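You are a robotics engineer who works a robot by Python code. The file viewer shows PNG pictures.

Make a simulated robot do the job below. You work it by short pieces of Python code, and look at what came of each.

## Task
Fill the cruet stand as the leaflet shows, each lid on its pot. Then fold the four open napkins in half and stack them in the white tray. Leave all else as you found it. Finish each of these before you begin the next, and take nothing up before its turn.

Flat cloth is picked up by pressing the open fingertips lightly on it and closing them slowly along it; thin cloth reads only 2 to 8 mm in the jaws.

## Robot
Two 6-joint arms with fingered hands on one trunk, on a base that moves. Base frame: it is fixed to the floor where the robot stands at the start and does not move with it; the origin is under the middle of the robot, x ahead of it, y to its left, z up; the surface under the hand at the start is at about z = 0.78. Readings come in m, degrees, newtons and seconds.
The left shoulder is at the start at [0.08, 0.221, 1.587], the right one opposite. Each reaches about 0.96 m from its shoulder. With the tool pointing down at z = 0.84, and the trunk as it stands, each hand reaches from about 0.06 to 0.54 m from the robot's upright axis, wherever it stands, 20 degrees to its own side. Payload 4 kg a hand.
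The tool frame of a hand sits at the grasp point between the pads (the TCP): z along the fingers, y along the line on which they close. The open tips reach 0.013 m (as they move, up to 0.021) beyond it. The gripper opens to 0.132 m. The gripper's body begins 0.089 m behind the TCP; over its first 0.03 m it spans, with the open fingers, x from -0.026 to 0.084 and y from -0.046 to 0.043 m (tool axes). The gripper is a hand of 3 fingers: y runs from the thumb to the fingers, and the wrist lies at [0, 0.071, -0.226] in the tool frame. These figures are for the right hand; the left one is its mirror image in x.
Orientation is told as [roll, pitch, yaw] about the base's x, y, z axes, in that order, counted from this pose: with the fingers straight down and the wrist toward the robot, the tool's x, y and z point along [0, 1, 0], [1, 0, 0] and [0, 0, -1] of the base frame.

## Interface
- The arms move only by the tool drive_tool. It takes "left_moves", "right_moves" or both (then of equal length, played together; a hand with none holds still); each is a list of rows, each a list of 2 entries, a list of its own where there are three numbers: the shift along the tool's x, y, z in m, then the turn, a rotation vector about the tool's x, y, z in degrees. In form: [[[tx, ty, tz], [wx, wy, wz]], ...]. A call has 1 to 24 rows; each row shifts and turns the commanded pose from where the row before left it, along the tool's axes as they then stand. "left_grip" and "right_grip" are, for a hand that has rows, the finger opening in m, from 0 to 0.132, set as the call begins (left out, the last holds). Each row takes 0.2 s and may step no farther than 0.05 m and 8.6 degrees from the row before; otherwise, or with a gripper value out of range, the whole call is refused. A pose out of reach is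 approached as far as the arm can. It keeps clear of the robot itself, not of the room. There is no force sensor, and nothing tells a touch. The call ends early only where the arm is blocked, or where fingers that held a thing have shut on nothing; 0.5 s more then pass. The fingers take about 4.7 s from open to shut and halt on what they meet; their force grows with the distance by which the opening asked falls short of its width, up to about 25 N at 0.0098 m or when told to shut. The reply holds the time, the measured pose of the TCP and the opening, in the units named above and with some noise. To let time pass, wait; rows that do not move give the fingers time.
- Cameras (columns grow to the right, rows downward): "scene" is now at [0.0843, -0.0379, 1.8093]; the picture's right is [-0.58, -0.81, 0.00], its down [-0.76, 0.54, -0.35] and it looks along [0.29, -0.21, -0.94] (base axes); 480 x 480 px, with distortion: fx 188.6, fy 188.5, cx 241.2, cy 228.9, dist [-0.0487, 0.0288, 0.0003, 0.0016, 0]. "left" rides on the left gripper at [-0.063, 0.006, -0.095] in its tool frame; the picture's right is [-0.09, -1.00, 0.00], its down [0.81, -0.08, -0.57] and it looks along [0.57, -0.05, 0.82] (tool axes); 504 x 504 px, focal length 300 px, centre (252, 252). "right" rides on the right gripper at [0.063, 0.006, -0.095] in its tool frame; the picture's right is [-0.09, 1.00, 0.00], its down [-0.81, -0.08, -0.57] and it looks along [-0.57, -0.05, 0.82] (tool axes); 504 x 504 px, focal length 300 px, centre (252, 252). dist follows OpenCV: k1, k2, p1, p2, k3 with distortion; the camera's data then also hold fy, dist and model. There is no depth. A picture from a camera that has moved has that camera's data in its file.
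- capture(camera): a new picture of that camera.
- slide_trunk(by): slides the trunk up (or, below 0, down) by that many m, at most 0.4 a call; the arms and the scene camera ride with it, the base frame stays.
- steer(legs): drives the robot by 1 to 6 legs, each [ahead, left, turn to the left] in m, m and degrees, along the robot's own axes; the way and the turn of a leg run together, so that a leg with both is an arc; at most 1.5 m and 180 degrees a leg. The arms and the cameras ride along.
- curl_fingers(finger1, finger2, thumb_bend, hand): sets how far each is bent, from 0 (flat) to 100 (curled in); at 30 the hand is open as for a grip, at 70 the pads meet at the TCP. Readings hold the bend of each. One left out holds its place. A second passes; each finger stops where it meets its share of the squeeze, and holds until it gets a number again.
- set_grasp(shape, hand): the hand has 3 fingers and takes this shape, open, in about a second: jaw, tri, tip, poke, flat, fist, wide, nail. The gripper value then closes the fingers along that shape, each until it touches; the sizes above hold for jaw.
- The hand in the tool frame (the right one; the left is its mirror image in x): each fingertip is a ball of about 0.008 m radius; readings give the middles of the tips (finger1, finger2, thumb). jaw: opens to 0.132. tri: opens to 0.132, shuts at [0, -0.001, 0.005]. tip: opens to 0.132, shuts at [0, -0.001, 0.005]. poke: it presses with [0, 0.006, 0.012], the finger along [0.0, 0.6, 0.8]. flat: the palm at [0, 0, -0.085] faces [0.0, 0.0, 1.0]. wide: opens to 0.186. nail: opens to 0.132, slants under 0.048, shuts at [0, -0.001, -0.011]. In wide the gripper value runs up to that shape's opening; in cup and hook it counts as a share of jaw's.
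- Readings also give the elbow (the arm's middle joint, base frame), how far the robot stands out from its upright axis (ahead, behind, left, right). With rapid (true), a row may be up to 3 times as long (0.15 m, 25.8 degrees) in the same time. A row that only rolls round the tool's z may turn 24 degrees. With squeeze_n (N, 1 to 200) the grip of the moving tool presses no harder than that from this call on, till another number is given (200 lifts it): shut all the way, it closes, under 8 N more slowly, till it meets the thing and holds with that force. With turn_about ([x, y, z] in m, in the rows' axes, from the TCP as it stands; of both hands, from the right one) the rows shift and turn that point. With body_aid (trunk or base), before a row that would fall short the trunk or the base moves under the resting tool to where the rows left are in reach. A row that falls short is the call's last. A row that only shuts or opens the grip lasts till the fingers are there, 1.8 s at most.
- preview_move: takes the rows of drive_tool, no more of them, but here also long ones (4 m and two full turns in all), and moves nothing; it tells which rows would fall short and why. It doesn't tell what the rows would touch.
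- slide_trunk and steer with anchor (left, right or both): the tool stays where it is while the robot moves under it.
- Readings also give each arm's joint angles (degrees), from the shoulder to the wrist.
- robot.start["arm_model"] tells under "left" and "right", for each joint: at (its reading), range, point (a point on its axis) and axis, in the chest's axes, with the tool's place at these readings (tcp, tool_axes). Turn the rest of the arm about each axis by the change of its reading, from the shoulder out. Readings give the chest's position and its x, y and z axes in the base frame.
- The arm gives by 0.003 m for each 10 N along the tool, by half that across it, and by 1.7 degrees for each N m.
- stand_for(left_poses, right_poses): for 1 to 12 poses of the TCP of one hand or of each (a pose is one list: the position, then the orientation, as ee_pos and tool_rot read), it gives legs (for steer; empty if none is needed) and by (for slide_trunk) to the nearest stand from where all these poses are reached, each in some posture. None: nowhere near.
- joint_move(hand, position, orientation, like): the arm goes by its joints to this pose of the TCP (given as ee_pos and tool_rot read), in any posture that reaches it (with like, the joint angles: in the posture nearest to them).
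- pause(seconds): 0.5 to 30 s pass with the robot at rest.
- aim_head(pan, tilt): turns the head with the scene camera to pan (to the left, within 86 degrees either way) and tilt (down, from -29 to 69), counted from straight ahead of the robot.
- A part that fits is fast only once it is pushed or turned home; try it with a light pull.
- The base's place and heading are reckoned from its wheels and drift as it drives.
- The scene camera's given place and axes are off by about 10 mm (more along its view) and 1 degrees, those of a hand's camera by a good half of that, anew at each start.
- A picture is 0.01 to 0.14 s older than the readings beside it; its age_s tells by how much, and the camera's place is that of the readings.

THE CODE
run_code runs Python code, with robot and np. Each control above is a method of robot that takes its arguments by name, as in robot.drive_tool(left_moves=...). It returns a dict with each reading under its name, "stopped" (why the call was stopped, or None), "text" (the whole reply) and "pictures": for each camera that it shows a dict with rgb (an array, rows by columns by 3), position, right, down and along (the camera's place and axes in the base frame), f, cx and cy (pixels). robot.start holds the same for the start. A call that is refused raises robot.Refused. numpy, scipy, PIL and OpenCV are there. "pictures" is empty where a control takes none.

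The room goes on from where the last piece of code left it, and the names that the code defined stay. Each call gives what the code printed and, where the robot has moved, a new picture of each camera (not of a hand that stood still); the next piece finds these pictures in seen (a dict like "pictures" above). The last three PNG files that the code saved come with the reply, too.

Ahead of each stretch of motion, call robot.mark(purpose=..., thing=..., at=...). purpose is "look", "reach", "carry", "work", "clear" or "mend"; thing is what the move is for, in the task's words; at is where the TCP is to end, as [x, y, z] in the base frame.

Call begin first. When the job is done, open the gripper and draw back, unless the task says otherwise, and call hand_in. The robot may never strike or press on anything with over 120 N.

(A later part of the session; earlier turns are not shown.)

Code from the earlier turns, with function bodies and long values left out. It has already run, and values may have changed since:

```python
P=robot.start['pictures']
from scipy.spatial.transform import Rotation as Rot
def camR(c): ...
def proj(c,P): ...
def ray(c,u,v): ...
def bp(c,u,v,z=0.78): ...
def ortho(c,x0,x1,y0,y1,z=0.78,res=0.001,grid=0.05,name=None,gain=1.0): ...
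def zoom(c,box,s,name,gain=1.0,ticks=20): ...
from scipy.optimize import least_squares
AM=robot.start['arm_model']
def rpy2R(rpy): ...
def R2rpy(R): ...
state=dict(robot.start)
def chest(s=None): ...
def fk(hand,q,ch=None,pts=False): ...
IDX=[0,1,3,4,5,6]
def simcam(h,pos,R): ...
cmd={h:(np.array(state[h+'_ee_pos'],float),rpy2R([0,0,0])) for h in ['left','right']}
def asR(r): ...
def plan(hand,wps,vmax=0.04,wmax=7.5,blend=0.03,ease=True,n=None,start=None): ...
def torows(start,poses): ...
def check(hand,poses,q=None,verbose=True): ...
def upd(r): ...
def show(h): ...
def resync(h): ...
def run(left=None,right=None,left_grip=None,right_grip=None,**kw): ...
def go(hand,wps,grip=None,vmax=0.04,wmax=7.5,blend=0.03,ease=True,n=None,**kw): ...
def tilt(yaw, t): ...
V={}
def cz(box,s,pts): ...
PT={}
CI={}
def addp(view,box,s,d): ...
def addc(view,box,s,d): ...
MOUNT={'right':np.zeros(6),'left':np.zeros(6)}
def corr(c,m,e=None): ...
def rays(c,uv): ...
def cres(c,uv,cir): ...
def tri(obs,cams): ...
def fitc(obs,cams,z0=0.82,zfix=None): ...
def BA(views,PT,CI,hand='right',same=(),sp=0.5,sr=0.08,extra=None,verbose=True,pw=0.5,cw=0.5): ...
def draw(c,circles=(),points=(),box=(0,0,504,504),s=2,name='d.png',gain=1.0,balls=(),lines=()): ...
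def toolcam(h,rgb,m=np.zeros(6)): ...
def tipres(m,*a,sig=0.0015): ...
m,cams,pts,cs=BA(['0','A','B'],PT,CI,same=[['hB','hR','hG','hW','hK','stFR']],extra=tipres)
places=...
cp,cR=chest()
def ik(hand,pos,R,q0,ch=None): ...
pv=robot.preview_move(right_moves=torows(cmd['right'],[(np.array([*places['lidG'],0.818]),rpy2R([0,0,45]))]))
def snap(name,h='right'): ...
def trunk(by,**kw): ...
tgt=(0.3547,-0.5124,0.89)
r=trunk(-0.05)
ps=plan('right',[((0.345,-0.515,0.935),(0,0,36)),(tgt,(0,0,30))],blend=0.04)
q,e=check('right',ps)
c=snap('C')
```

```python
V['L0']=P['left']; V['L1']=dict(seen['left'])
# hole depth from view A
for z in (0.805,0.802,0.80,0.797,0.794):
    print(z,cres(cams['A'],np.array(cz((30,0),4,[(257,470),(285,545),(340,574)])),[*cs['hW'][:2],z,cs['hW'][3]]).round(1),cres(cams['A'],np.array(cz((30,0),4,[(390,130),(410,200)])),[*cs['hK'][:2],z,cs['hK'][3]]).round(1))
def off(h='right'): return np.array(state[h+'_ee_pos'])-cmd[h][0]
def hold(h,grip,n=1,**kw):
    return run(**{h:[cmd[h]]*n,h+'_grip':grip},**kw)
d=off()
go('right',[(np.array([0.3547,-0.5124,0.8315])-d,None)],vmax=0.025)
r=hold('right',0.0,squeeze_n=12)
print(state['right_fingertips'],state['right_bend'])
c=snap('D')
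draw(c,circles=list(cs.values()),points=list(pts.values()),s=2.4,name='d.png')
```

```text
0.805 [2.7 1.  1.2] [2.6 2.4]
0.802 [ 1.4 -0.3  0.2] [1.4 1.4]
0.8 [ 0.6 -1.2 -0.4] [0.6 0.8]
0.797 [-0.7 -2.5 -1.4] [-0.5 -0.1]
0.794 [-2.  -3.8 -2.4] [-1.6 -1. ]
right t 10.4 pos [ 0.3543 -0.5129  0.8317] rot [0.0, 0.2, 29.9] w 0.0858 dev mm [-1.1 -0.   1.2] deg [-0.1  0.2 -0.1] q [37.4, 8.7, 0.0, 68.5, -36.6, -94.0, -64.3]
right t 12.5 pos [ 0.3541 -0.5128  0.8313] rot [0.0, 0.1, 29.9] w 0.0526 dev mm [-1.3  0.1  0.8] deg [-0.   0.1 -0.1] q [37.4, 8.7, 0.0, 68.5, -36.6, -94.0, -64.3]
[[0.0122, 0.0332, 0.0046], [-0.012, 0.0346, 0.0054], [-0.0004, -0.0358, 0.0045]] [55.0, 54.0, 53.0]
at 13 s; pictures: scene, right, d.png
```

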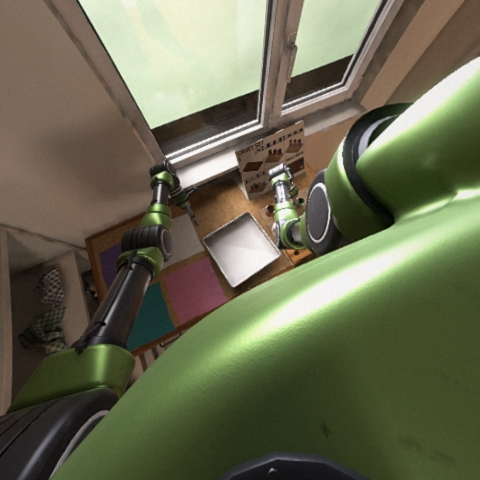

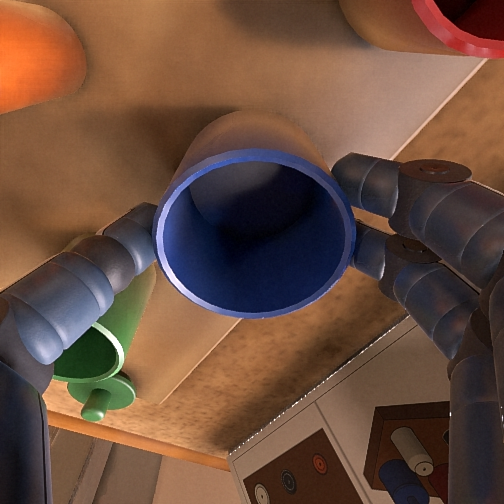

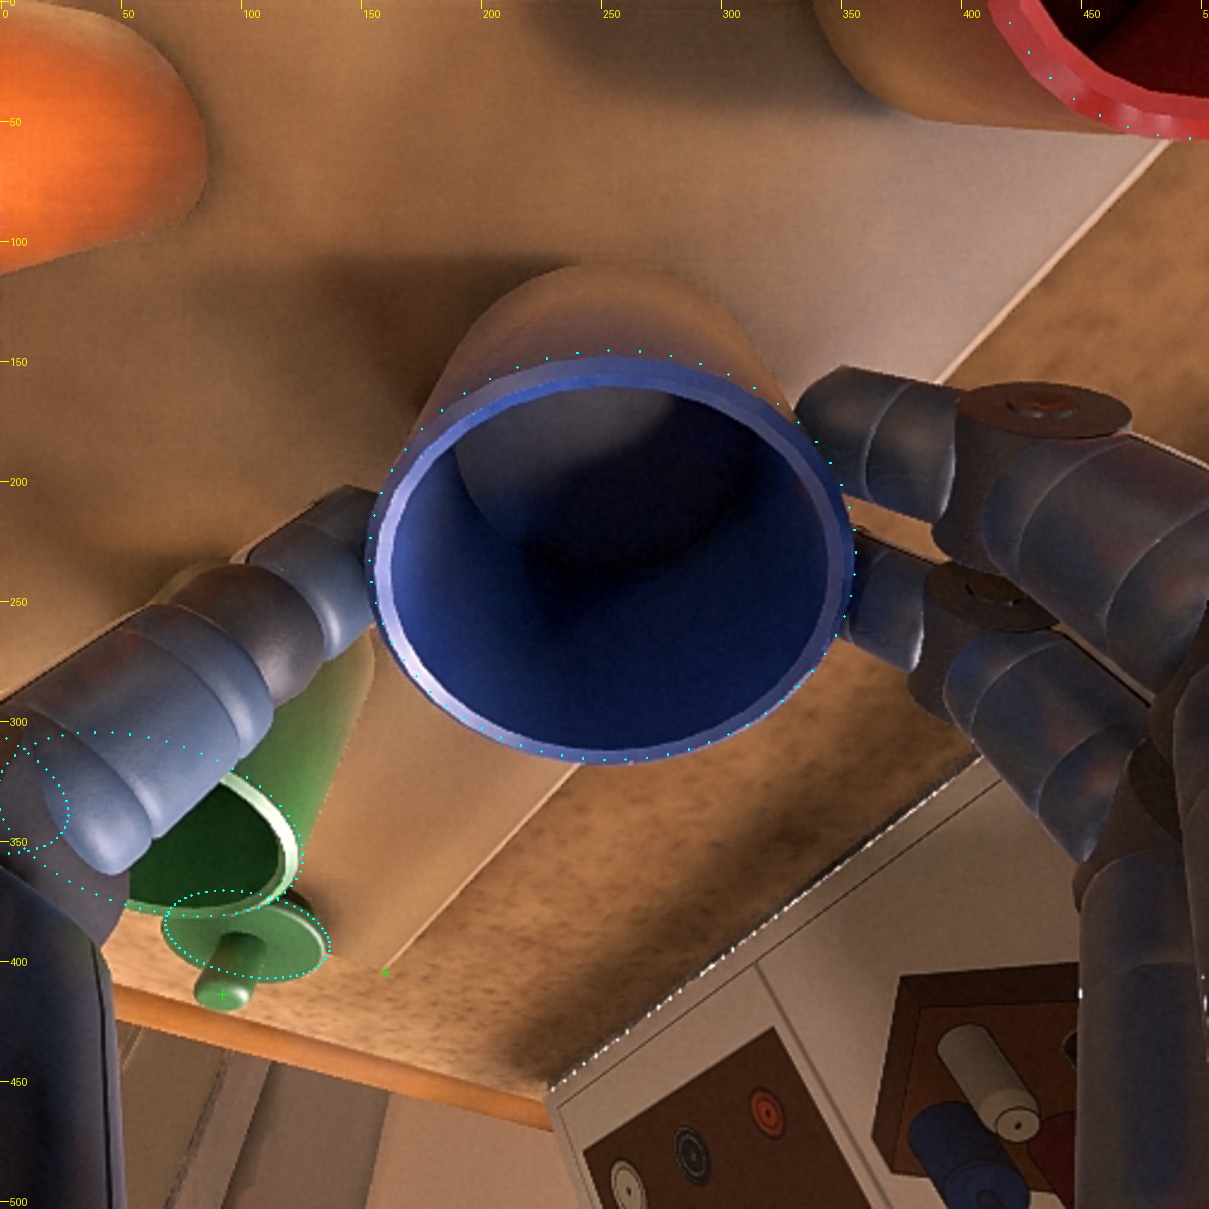

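```python
from scipy.ndimage import map_coordinates, gaussian_filter
def edges(c,cir,a0=0,a1=360,n=48,w=4,sig=0.7,minG=4):
    x,y,z,r=cir; a=np.radians(np.linspace(a0,a1,n,endpoint=False))
    F=proj(c,np.c_[x+r*np.cos(a),y+r*np.sin(a),z+0*a]); G=proj(c,np.c_[x+r*np.cos(a+1e-3),y+r*np.sin(a+1e-3),z+0*a])-F
    G/=np.linalg.norm(G,axis=1)[:,None]; N=np.c_[G[:,1],-G[:,0]]
    img=[gaussian_filter(c['rgb'][...,k].astype(float),sig) for k in range(3)]
    t=np.arange(-w,w+0.01,0.25); out=[]
    for f,nn in zip(F,N):
        q=f+t[:,None]*nn-0.5
        if q.min()<1 or q.max()>502: continue
        pr=np.array([map_coordinates(im,[q[:,1],q[:,0]],order=3) for im in img])
        g=np.linalg.norm(np.gradient(pr,t,axis=1),axis=0); i=g.argmax()
        if g[i]>minG and 0<i<len(t)-1: out.append(f+t[i]*nn)
    return np.array(out)
def fit1(c,uv,x0,free=(0,1),verbose=True):
    x0=np.array(x0,float); free=list(free)
    def f(p):
        x=x0.copy(); x[free]=p/1000; return cres(c,uv,x)
    s=least_squares(f,x0[free]*1000,loss='cauchy',f_scale=0.6); x=x0.copy(); x[free]=s.x/1000
    if verbose: print('fit',x,'n',len(uv),'med res',np.median(abs(s.fun)).round(2))
    return x
d=off()
robot.mark(purpose='carry',thing='blue pot',at=[0.159,-0.562,0.84])
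p=cmd['right'][0]
H=np.array([0.1592,-0.5621,0])-[d[0],d[1],0]
ps=plan('right',[(p+[0,0,0.072],None),(H+[0,0,p[2]+0.072],None),(H+[0,0,p[2]+0.033],None)],vmax=0.03,blend=0.02); q,e=check('right',ps); assert e<1
run(right=ps)
c=snap('E'); print(state['right_fingertips'])
draw(c,circles=[cs[k] for k in cs if k[0] in 'hl'],points=list(pts.values()),s=2.4,name='d.png')
```

```text
right n 11 err 0.0 jump 7 min [  37.   -6.    0.   71.  -40. -103.  -93.] max [ 65.   9.   0.  97. -37. -82. -66.] end [ 65.  -6.   0.  90. -40. -82. -90.]
right t 15.2 pos [ 0.1597 -0.5617  0.8653] rot [0.0, 0.1, 29.9] w 0.0526 dev mm [-0.8  0.5  1.8] deg [-0.   0.1 -0.1] q [65.5, -6.3, 0.0, 91.3, -40.2, -82.6, -90.8]
[[0.0122, 0.0332, 0.0046], [-0.012, 0.0346, 0.0054], [-0.0004, -0.0358, 0.0045]]
at 15 s; pictures: scene, right, d.png
```

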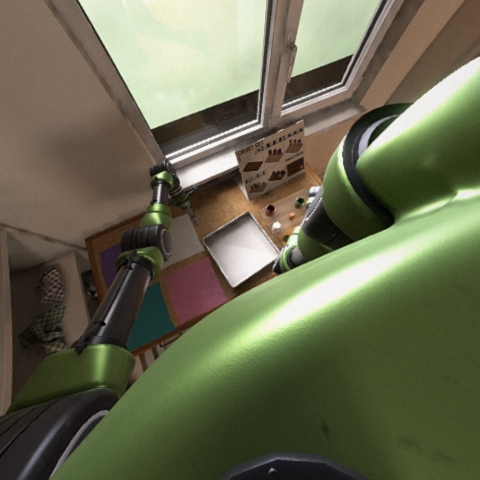

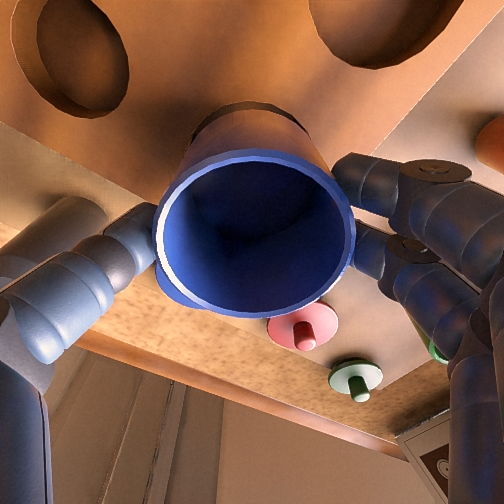

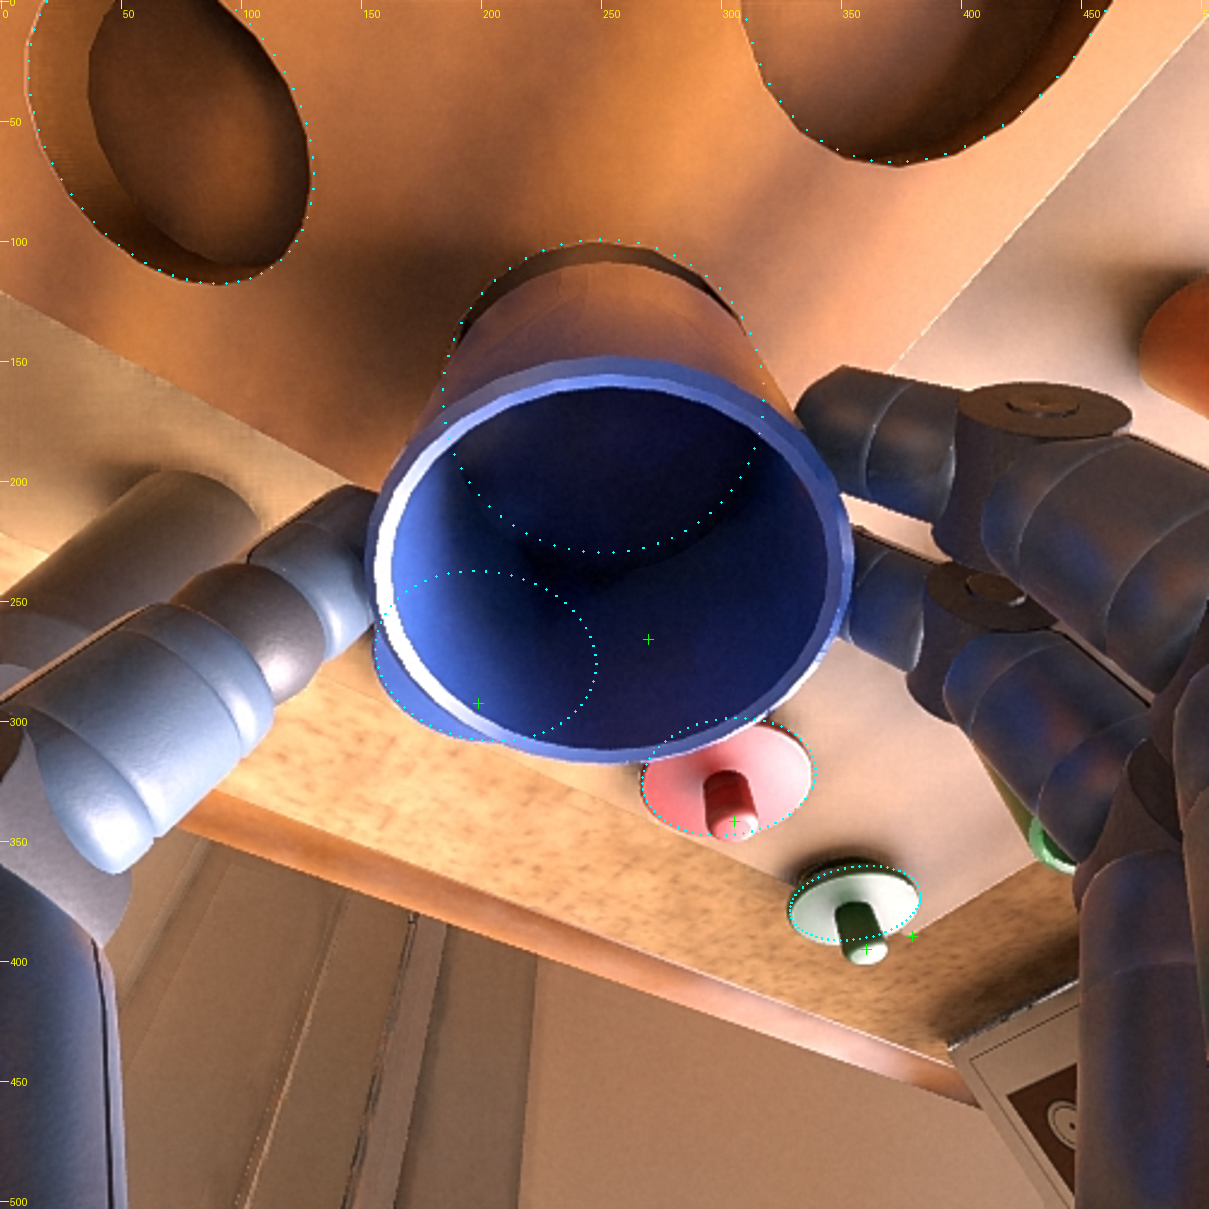

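```python
def addE(view,k,cir=None,a0=0,a1=360,n=36,w=3,cam=None):
    c=cam or corr(V[view],MOUNT['right']); uv=edges(c,cs[k] if cir is None else cir,a0,a1,n,w)
    CI[k]=[o for o in CI.get(k,[]) if o[0]!=view]+[(view,u,v) for u,v in uv]; return uv
addE('E','hW'); addE('E','hR'); addE('E','hB',a0=70,a1=170,n=16)
for k in ('hW','hK','hR','hB','hG'): addE('A',k,w=2)
for k in ('hR','hB','hG'): addE('B',k,w=2)
addp('C',(0,0),2.4,dict(odot=(140,131),matFR=(422,826),kg=(297,823)))
addp('D',(0,0),2.4,dict(matFR=(382,972),kg=(222,996)))
addp('E',(0,0),2.4,dict(kg=(864,951),kr=(734,825)))
addc('C',(0,0),2.4,dict(potB=[(606,254),(451,410),(763,410),(606,557)],potR=[(930,127),(787,3),(1122,8)],lidG=[(246,775),(381,790),(340,826)],potG=[(389,630),(310,697)]))
addc('E',(0,0),2.4,dict(lidR=[(641,785),(815,775),(690,835)],lidG=[(789,912),(921,900),(825,941)]))
addc('D',(0,0),2.4,dict(lidG=[(161,928),(331,948),(270,981)]))
m,cams,pts,cs=BA(['0','A','B','C','D','E'],PT,CI,same=[['hB','hR','hG','hW','hK','stFR']],extra=tipres)
MOUNT['right']=m
c=cams['E']
uv=edges(c,[0.1597,-0.5627,0.8775,0.0298],w=5); rim=fit1(c,uv,[0.1597,-0.5627,0.8775,0.0299],free=(0,1,2))
uvb=edges(c,[rim[0],rim[1],rim[2]-0.052,0.0298],70,170,20,w=3); bot=fit1(c,uvb,[rim[0],rim[1],rim[2]-0.052,0.0299])
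draw(c,circles=[rim,bot,cs['hB']],box=(140,80,370,330),s=5,name='d.png')
```

```text
rms 0.45 mount [-0.64  6.24 15.11  0.04  0.16 -0.26] sd [0.66 0.64 0.89 0.12 0.13 0.15]
[[-0.2   0.04  0.03  0.01 -0.01 -0.01]
 [-0.03  0.06 -0.15 -0.03 -0.01 -0.02]
 [ 0.03 -0.03  0.03 -0.01  0.   -0.01]
 [ 0.02  0.05  0.1   0.03 -0.02  0.05]
 [ 0.08 -0.04  0.11  0.01  0.02 -0.  ]
 [ 0.11  0.01 -0.04 -0.    0.02 -0.01]]
odot [ 0.2703 -0.4994  0.8471]
wdot [ 0.271  -0.3852  0.8606]
matFR [ 0.3661 -0.7143  0.792 ]
stFR [ 0.1921 -0.6082  0.8157]
kb [ 0.1619 -0.644   0.817 ]
kr [ 0.2455 -0.6572  0.8169]
kg [ 0.322  -0.6972  0.8166]
potB [ 0.3545 -0.5126  0.8437  0.0299]
potR [ 0.3684 -0.424   0.8442  0.0268]
potG [ 0.3074 -0.5868  0.8438  0.0233]
lidB [ 0.1619 -0.644   0.8013  0.0298]
lidR [ 0.2456 -0.6569  0.8015  0.0267]
lidG [ 0.3224 -0.6962  0.8006  0.0238]
hB [ 0.1592 -0.5627  0.8157  0.031 ]
hR [ 0.1726 -0.479   0.8157  0.0278]
hG [ 0.1857 -0.3948  0.8157  0.0247]
hW [ 0.0783 -0.55    0.8157  0.0211]
hK [ 0.0914 -0.4661  0.8157  0.0176]
fit [ 0.1605 -0.5621  0.8776  0.0299] n 45 med res 0.53
fit [ 0.1601 -0.5624  0.8256  0.0299] n 20 med res 0.29
at 15 s; pictures: d.png
```

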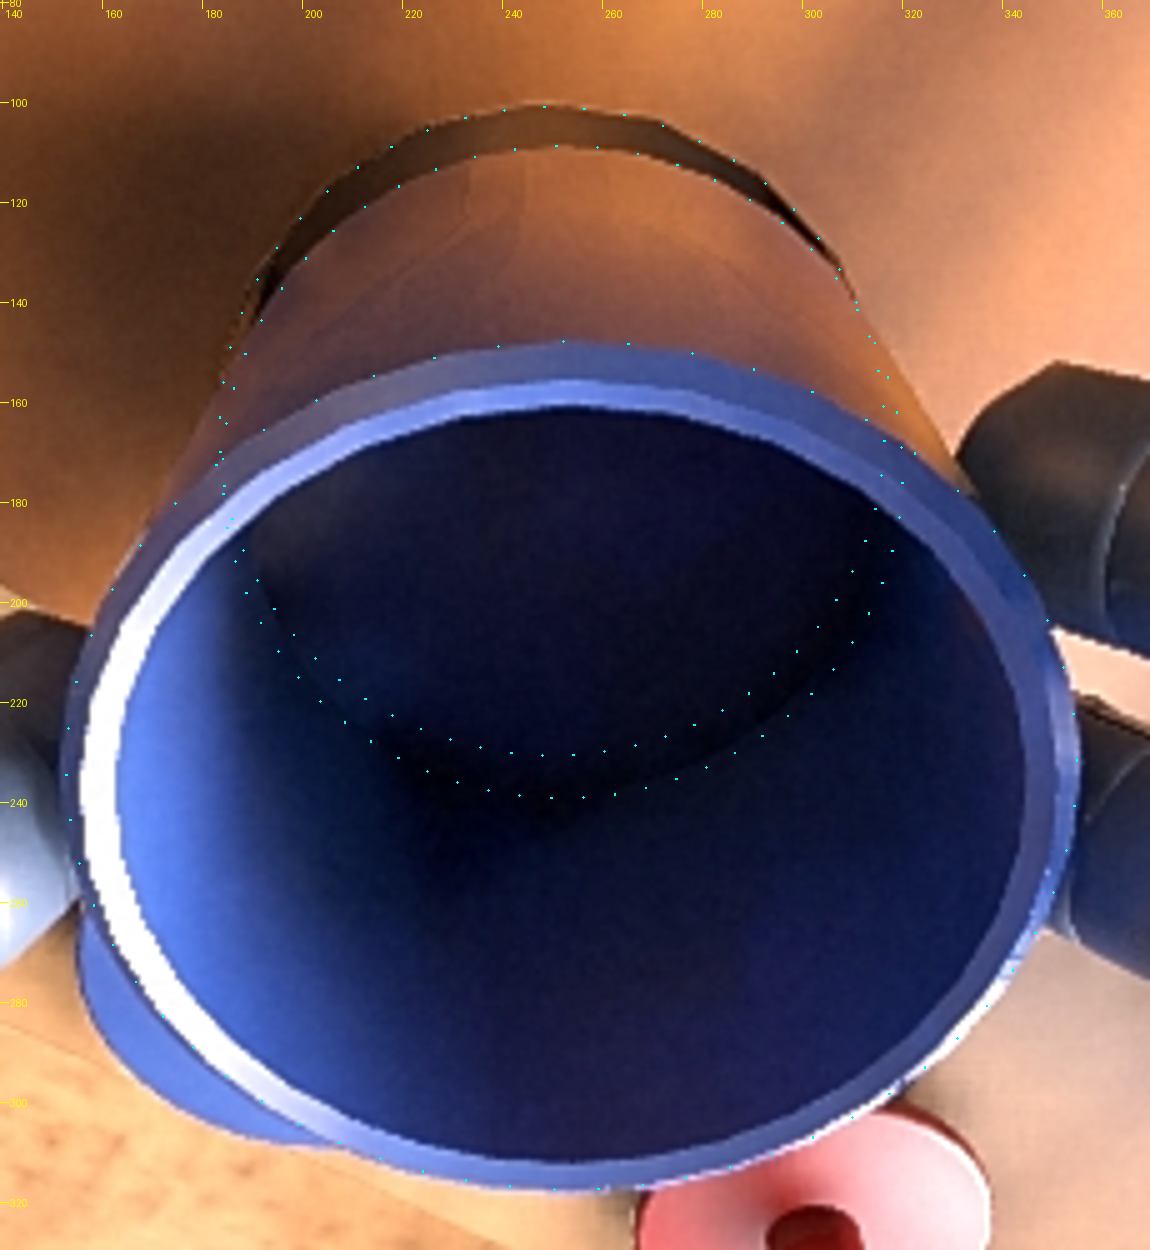

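```python
uv=edges(c,[*cs['hW'][:2],0.8005,cs['hW'][3]],200,300,20,w=5); fl=fit1(c,uv,[*cs['hW'][:2],0.8005,cs['hW'][3]],free=(2,))
dz=bot[2]-fl[2]+0.0005; print(dz)
p=cmd['right'][0]+[-0.0009,-0.0003,0]; R=cmd['right'][1]
run(right=[(p+[0,0,-z],R) for z in (0.005,0.010,0.016,0.022,dz)])
c=snap('F')
def inhand(c1,c2,box=(140,80,370,330)):
    return np.abs(c1['rgb'].astype(float)-c2['rgb']).mean(2)
uv=edges(c,rim+[-0.001,-0.0003,-dz,0],w=5); rim2=fit1(c,uv,rim+[-0.001,-0.0003,-dz,0],free=(0,1,2))
draw(c,circles=[rim2]+[cs[k] for k in cs if k[0] in 'h'],s=2.4,name='d.png')
```

```text
fit [ 0.0783 -0.55    0.8001  0.0211] n 18 med res 0.14
0.02597728577161057
right t 16.6 pos [ 0.1587 -0.5625  0.8397] rot [-0.1, 0.1, 29.9] w 0.0526 dev mm [-0.9 -0.   2.2] deg [-0.1  0.  -0.1] q [65.6, -5.3, 0.0, 85.9, -40.7, -79.2, -88.0]
fit [ 0.1598 -0.563   0.8515  0.0299] n 46 med res 0.89
at 17 s; pictures: scene, right, d.png
```

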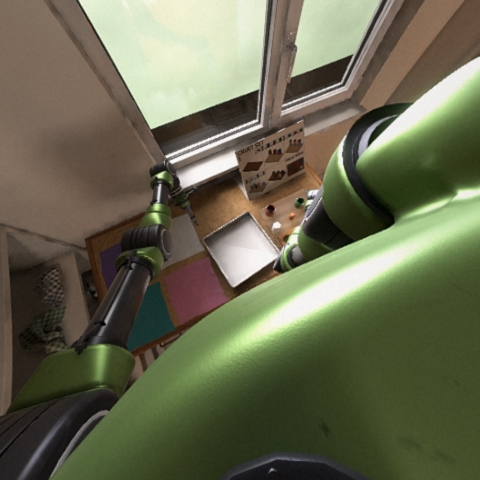

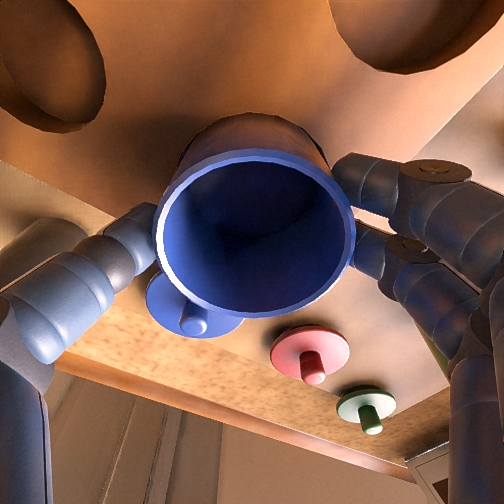

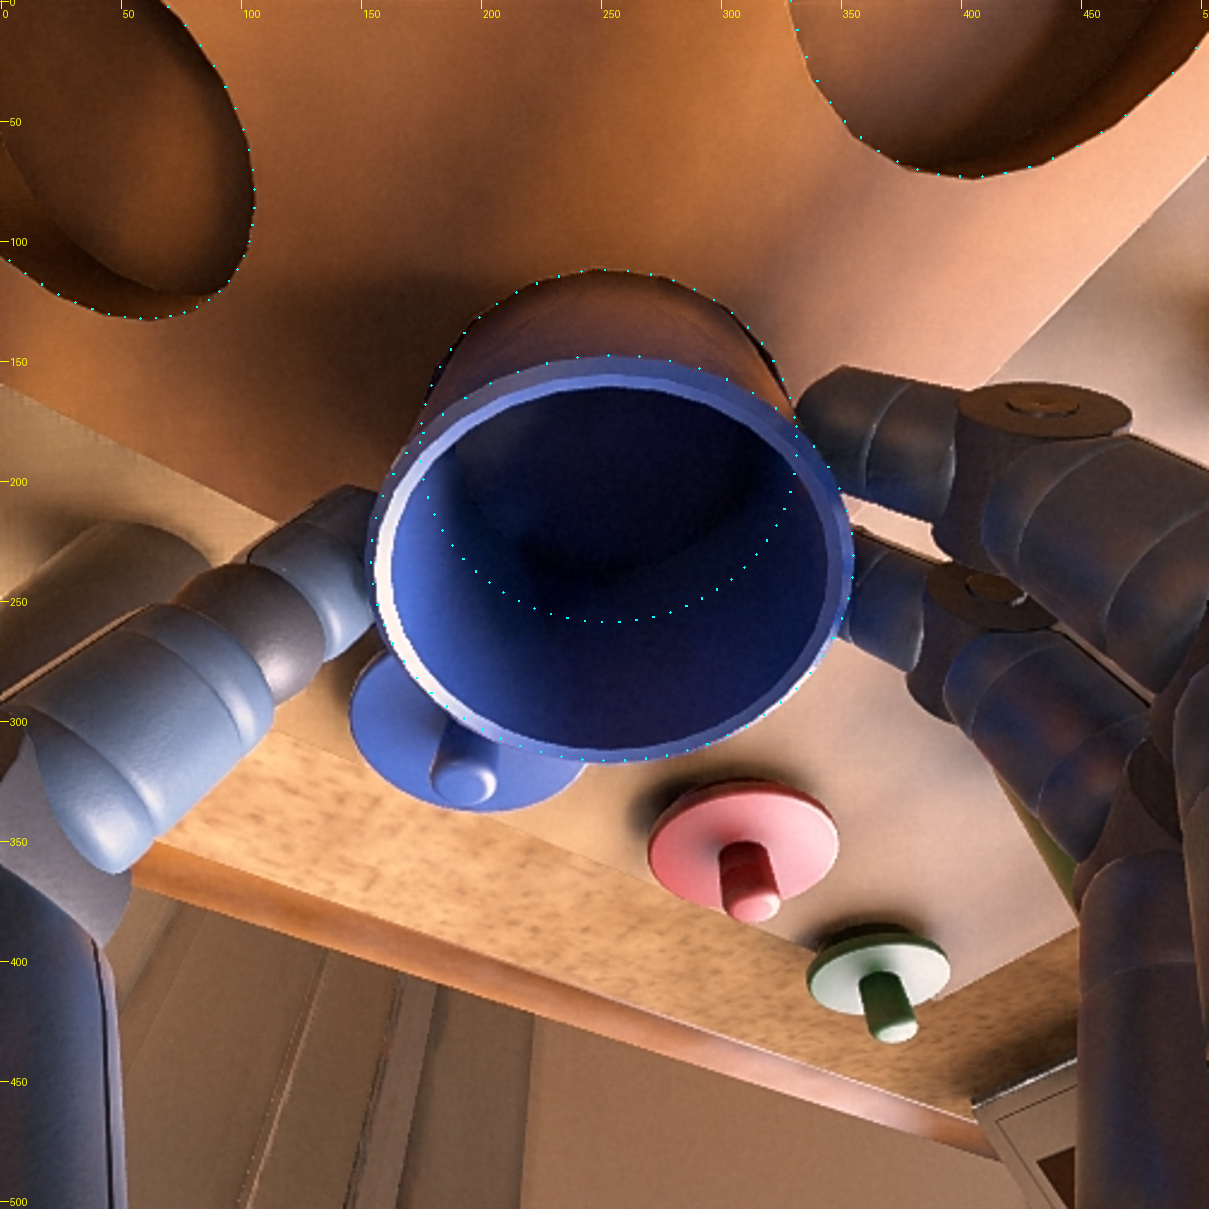

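```python
OFF=np.array([-0.001,0.0002,0.0013])
def release_and_reach(thing,xy,zg,yaw,open1,open2=None,zc=0.895,squeeze=12,close=True,last=''):
    p=cmd['right'][0]
    robot.mark(purpose='clear',thing=last,at=list(p+[0,0,0.04]))
    hold('right',open1)
    t=np.array([*xy,zg])-OFF
    robot.mark(purpose='reach',thing=thing,at=[*map(float,xy),zg])
    ps=plan('right',[([p[0],p[1],zc],None),([t[0],t[1],zc],(0,0,yaw)),(t,None)],vmax=0.035,blend=0.025); q,e=check('right',ps); assert e<1
    run(right=ps,right_grip=open2)
    if close:
        hold('right',0.0,squeeze_n=squeeze); print(state['right_fingertips'])
def measure_pot(c,r,h=0.052,yaw=None,dtop=0.0122):
    t=c['tcp']; x0=np.array([t[0],t[1],t[2]+dtop,r])
    for w in (7,3):
        uv=edges(c,x0,w=w,n=60); x0=fit1(c,uv,x0,free=(0,1,2),verbose=(w==3))
    yaw=R2rpy(c['R'])[2]
    uvb=edges(c,x0-[0,0,h,0],yaw+40,yaw+140,20,w=3); b=fit1(c,uvb,x0-[0,0,h,0])
    return x0,b
release_and_reach('red pot',cs['potR'][:2],0.832,35,0.078,last='blue pot')
c=snap('G')
rim,bot=measure_pot(c,0.0268)
draw(c,circles=[rim,bot,cs['potG']],points=list(pts.values()),s=2.4,name='d.png')
```

```text
right t 17.8 pos [ 0.1586 -0.5622  0.8398] rot [0.0, 0.1, 29.9] w 0.0768 dev mm [-1.   0.3  2.3] deg [-0.   0.1 -0.1] q [65.6, -5.3, 0.0, 86.0, -40.7, -79.2, -88.0]
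right n 12 err 0.0 jump 7 min [  25.   -7.    0.   75.  -40. -107.  -92.] max [ 65.   3.   0.  97. -34. -82. -59.] end [ 25.   3.   0.  75. -34. -99. -59.]
right t 20.7 pos [ 0.3682 -0.424   0.8318] rot [-0.1, 0.3, 34.9] w 0.0768 dev mm [-1.2  0.2  1.1] deg [-0.3  0.2 -0.1] q [25.0, 2.2, 0.0, 76.5, -34.6, -99.5, -59.3]
right t 22.7 pos [ 0.368  -0.424   0.8316] rot [-0.1, 0.3, 35.0] w 0.0464 dev mm [-1.4  0.2  0.9] deg [-0.3  0.2  0. ] q [25.0, 2.1, 0.0, 76.5, -34.6, -99.4, -59.3]
[[0.0122, 0.0321, 0.0053], [-0.0114, 0.0323, 0.006], [0.0005, -0.0303, 0.0034]]
fit [ 0.3701 -0.4235  0.8432  0.0268] n 56 med res 0.54
fit [ 0.3698 -0.4241  0.7912  0.0268] n 20 med res 0.3
at 23 s; pictures: scene, right, d.png
```

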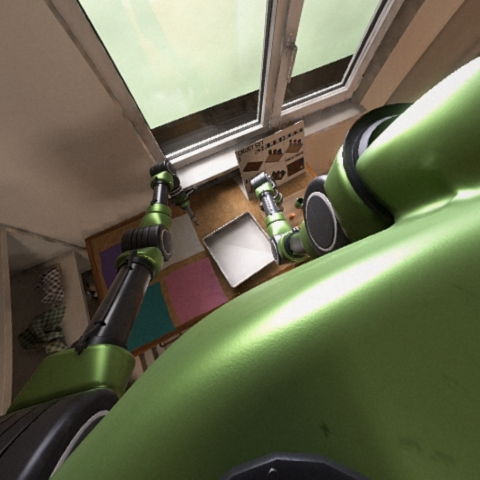

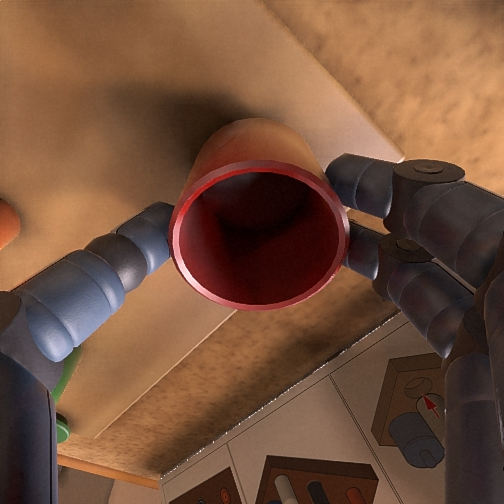

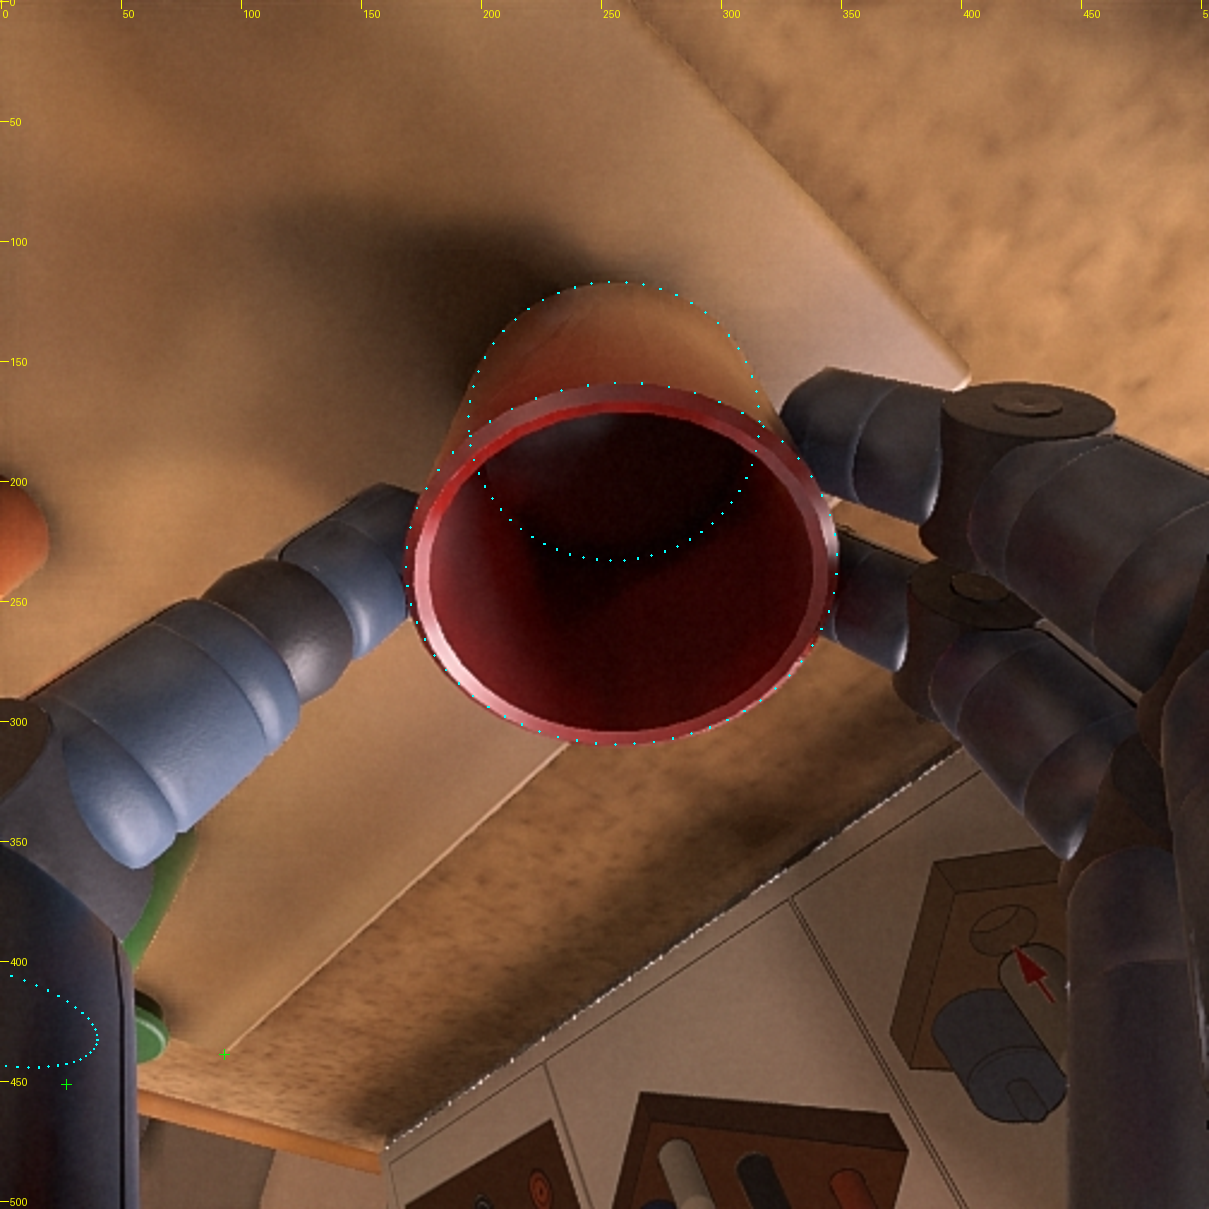

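```python
def carry_hover(thing,c,foot,hole,yaw,lift=0.072,gap=0.009,vmax=0.03):
    # foot: base-frame foot centre of the held part in view c ; hole: x,y,top z
    ft=c['R'].T@(np.array(foot[:3])-c['tcp']); R=rpy2R([0,0,yaw]); p=cmd['right'][0]
    t=np.array([hole[0],hole[1],hole[2]+gap])-R@ft-np.array([-0.0008,0.0004,0.0018])
    robot.mark(purpose='carry',thing=thing,at=[float(t[0]),float(t[1]),float(t[2]-0.025)])
    zc=max(p[2]+lift,t[2]+0.015)
    ps=plan('right',[([p[0],p[1],zc],None),([t[0],t[1],zc],R),(t,None)],vmax=vmax,blend=0.02); q,e=check('right',ps); assert e<1
    run(right=ps)
def measure_hole(c,k,a0=50,a1=130,w=3):
    yaw=R2rpy(c['R'])[2]; return fit1(c,edges(c,cs[k],yaw+a0,yaw+a1,20,w=w),cs[k])
carry_hover('red pot',c,(rim+bot)/2-[0,0,0.026,0],cs['hR'],30)
c=snap('H')
rim,bot=measure_pot(c,0.0268); hh=measure_hole(c,'hR'); print(cs['hR'])
draw(c,circles=[rim,bot]+[cs[k] for k in cs if k[0]=='h'],s=2.4,name='d.png')
```

```text
right n 12 err 0.0 jump 6 min [  25.  -16.    0.   79.  -40. -109.  -85.] max [ 56.   2.   0. 106. -35. -88. -61.] end [ 56. -16.   0.  99. -40. -88. -83.]
right t 25.7 pos [ 0.1702 -0.4793  0.8651] rot [0.0, -0.1, 30.1] w 0.0464 dev mm [-1.1  0.3  1.8] deg [ 0.1 -0.1  0.1] q [56.2, -16.3, 0.0, 100.2, -39.8, -87.6, -83.2]
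fit [ 0.172  -0.4791  0.8765  0.0268] n 47 med res 0.37
fit [ 0.1719 -0.4791  0.8245  0.0268] n 20 med res 0.25
fit [ 0.1723 -0.4786  0.8157  0.0278] n 17 med res 0.33
[ 0.1726 -0.479   0.8157  0.0278]
at 26 s; pictures: scene, right, d.png
```

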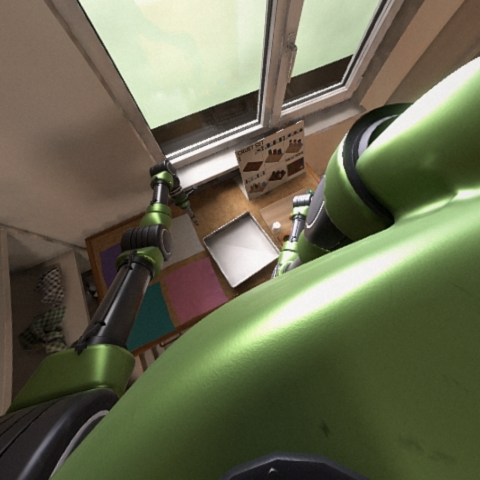

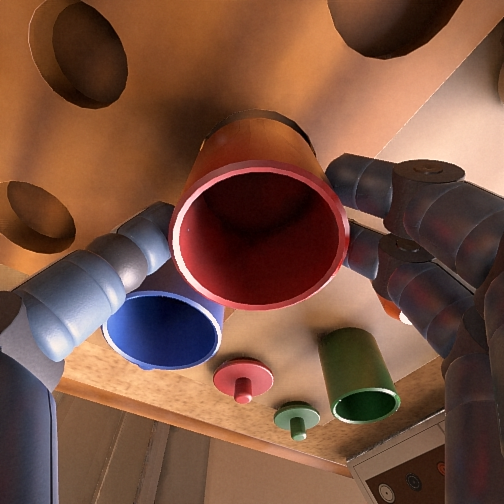

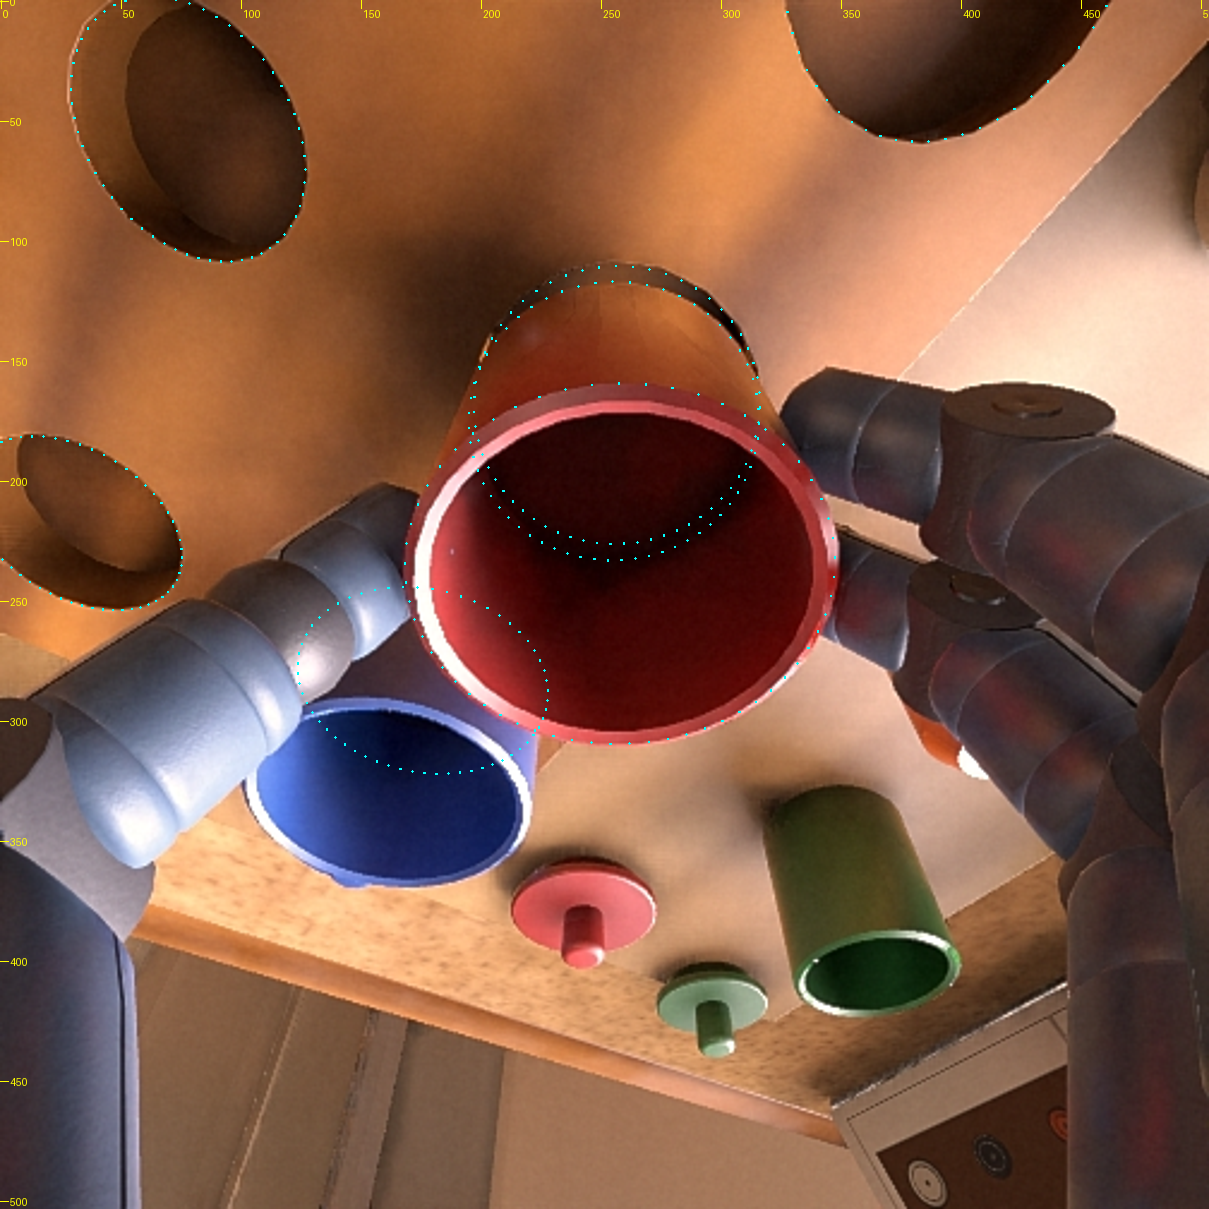

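```python
def lower(dxy,dz,step=0.006):
    p=cmd['right'][0]+[dxy[0],dxy[1],0]; R=cmd['right'][1]
    n=int(np.ceil(dz/step))+1; s=np.r_[np.arange(1,n)/(n-0.5),1]
    run(right=[(p+[0,0,-dz*z],R) for z in s])
lower((0.0005,0.0006),bot[2]-0.8001+0.0008)
c=snap('I'); rim2,_=measure_pot(c,0.0268)
assert rim2[2]<0.8535
release_and_reach('green pot',cs['potG'][:2],0.832,30,0.072,last='red pot')
c=snap('J')
rim,bot=measure_pot(c,0.0233)
draw(c,circles=[rim,bot,cs['lidG'],cs['lidR']],points=list(pts.values()),s=2.4,name='d.png')
```

```text
right t 27.3 pos [ 0.171  -0.479   0.8398] rot [0.0, -0.1, 30.1] w 0.0464 dev mm [-0.8  0.   1.7] deg [ 0.1 -0.1  0.1] q [55.9, -15.3, 0.0, 95.0, -40.0, -84.6, -80.3]
fit [ 0.173  -0.4787  0.8515  0.0268] n 58 med res 0.44
fit [ 0.1728 -0.4793  0.7995  0.0268] n 17 med res 1.06
right t 28.5 pos [ 0.1711 -0.479   0.84  ] rot [0.0, -0.1, 30.1] w 0.071 dev mm [-0.7  0.   1.9] deg [ 0.1 -0.1  0.1] q [55.9, -15.3, 0.0, 95.0, -40.0, -84.6, -80.3]
right n 9 err 0.0 jump 9 min [ 49. -15.   0.  63. -40. -96. -85.] max [ 55.  13.   0. 103. -39. -86. -72.] end [ 49.  13.   0.  63. -39. -86. -72.]
right t 30.8 pos [ 0.3065 -0.5867  0.8319] rot [0.1, 0.0, 30.1] w 0.0714 dev mm [-1.9  0.3  1.2] deg [0.1 0.1 0.1] q [49.1, 11.5, 0.0, 64.9, -39.2, -86.3, -73.0]
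right t 32.7 pos [ 0.3065 -0.5871  0.8317] rot [0.0, -0.1, 30.1] w 0.0398 dev mm [-1.9 -0.1  1. ] deg [ 0.1 -0.1  0.1] q [49.1, 11.5, 0.0, 64.9, -39.2, -86.2, -73.0]
[[0.0125, 0.0287, 0.0053], [-0.0117, 0.0289, 0.0046], [-0.0005, -0.0285, 0.0047]]
fit [ 0.3085 -0.5867  0.8437  0.0233] n 57 med res 0.4
fit [ 0.308  -0.5873  0.7917  0.0233] n 20 med res 0.23
at 33 s; pictures: scene, right, d.png
```

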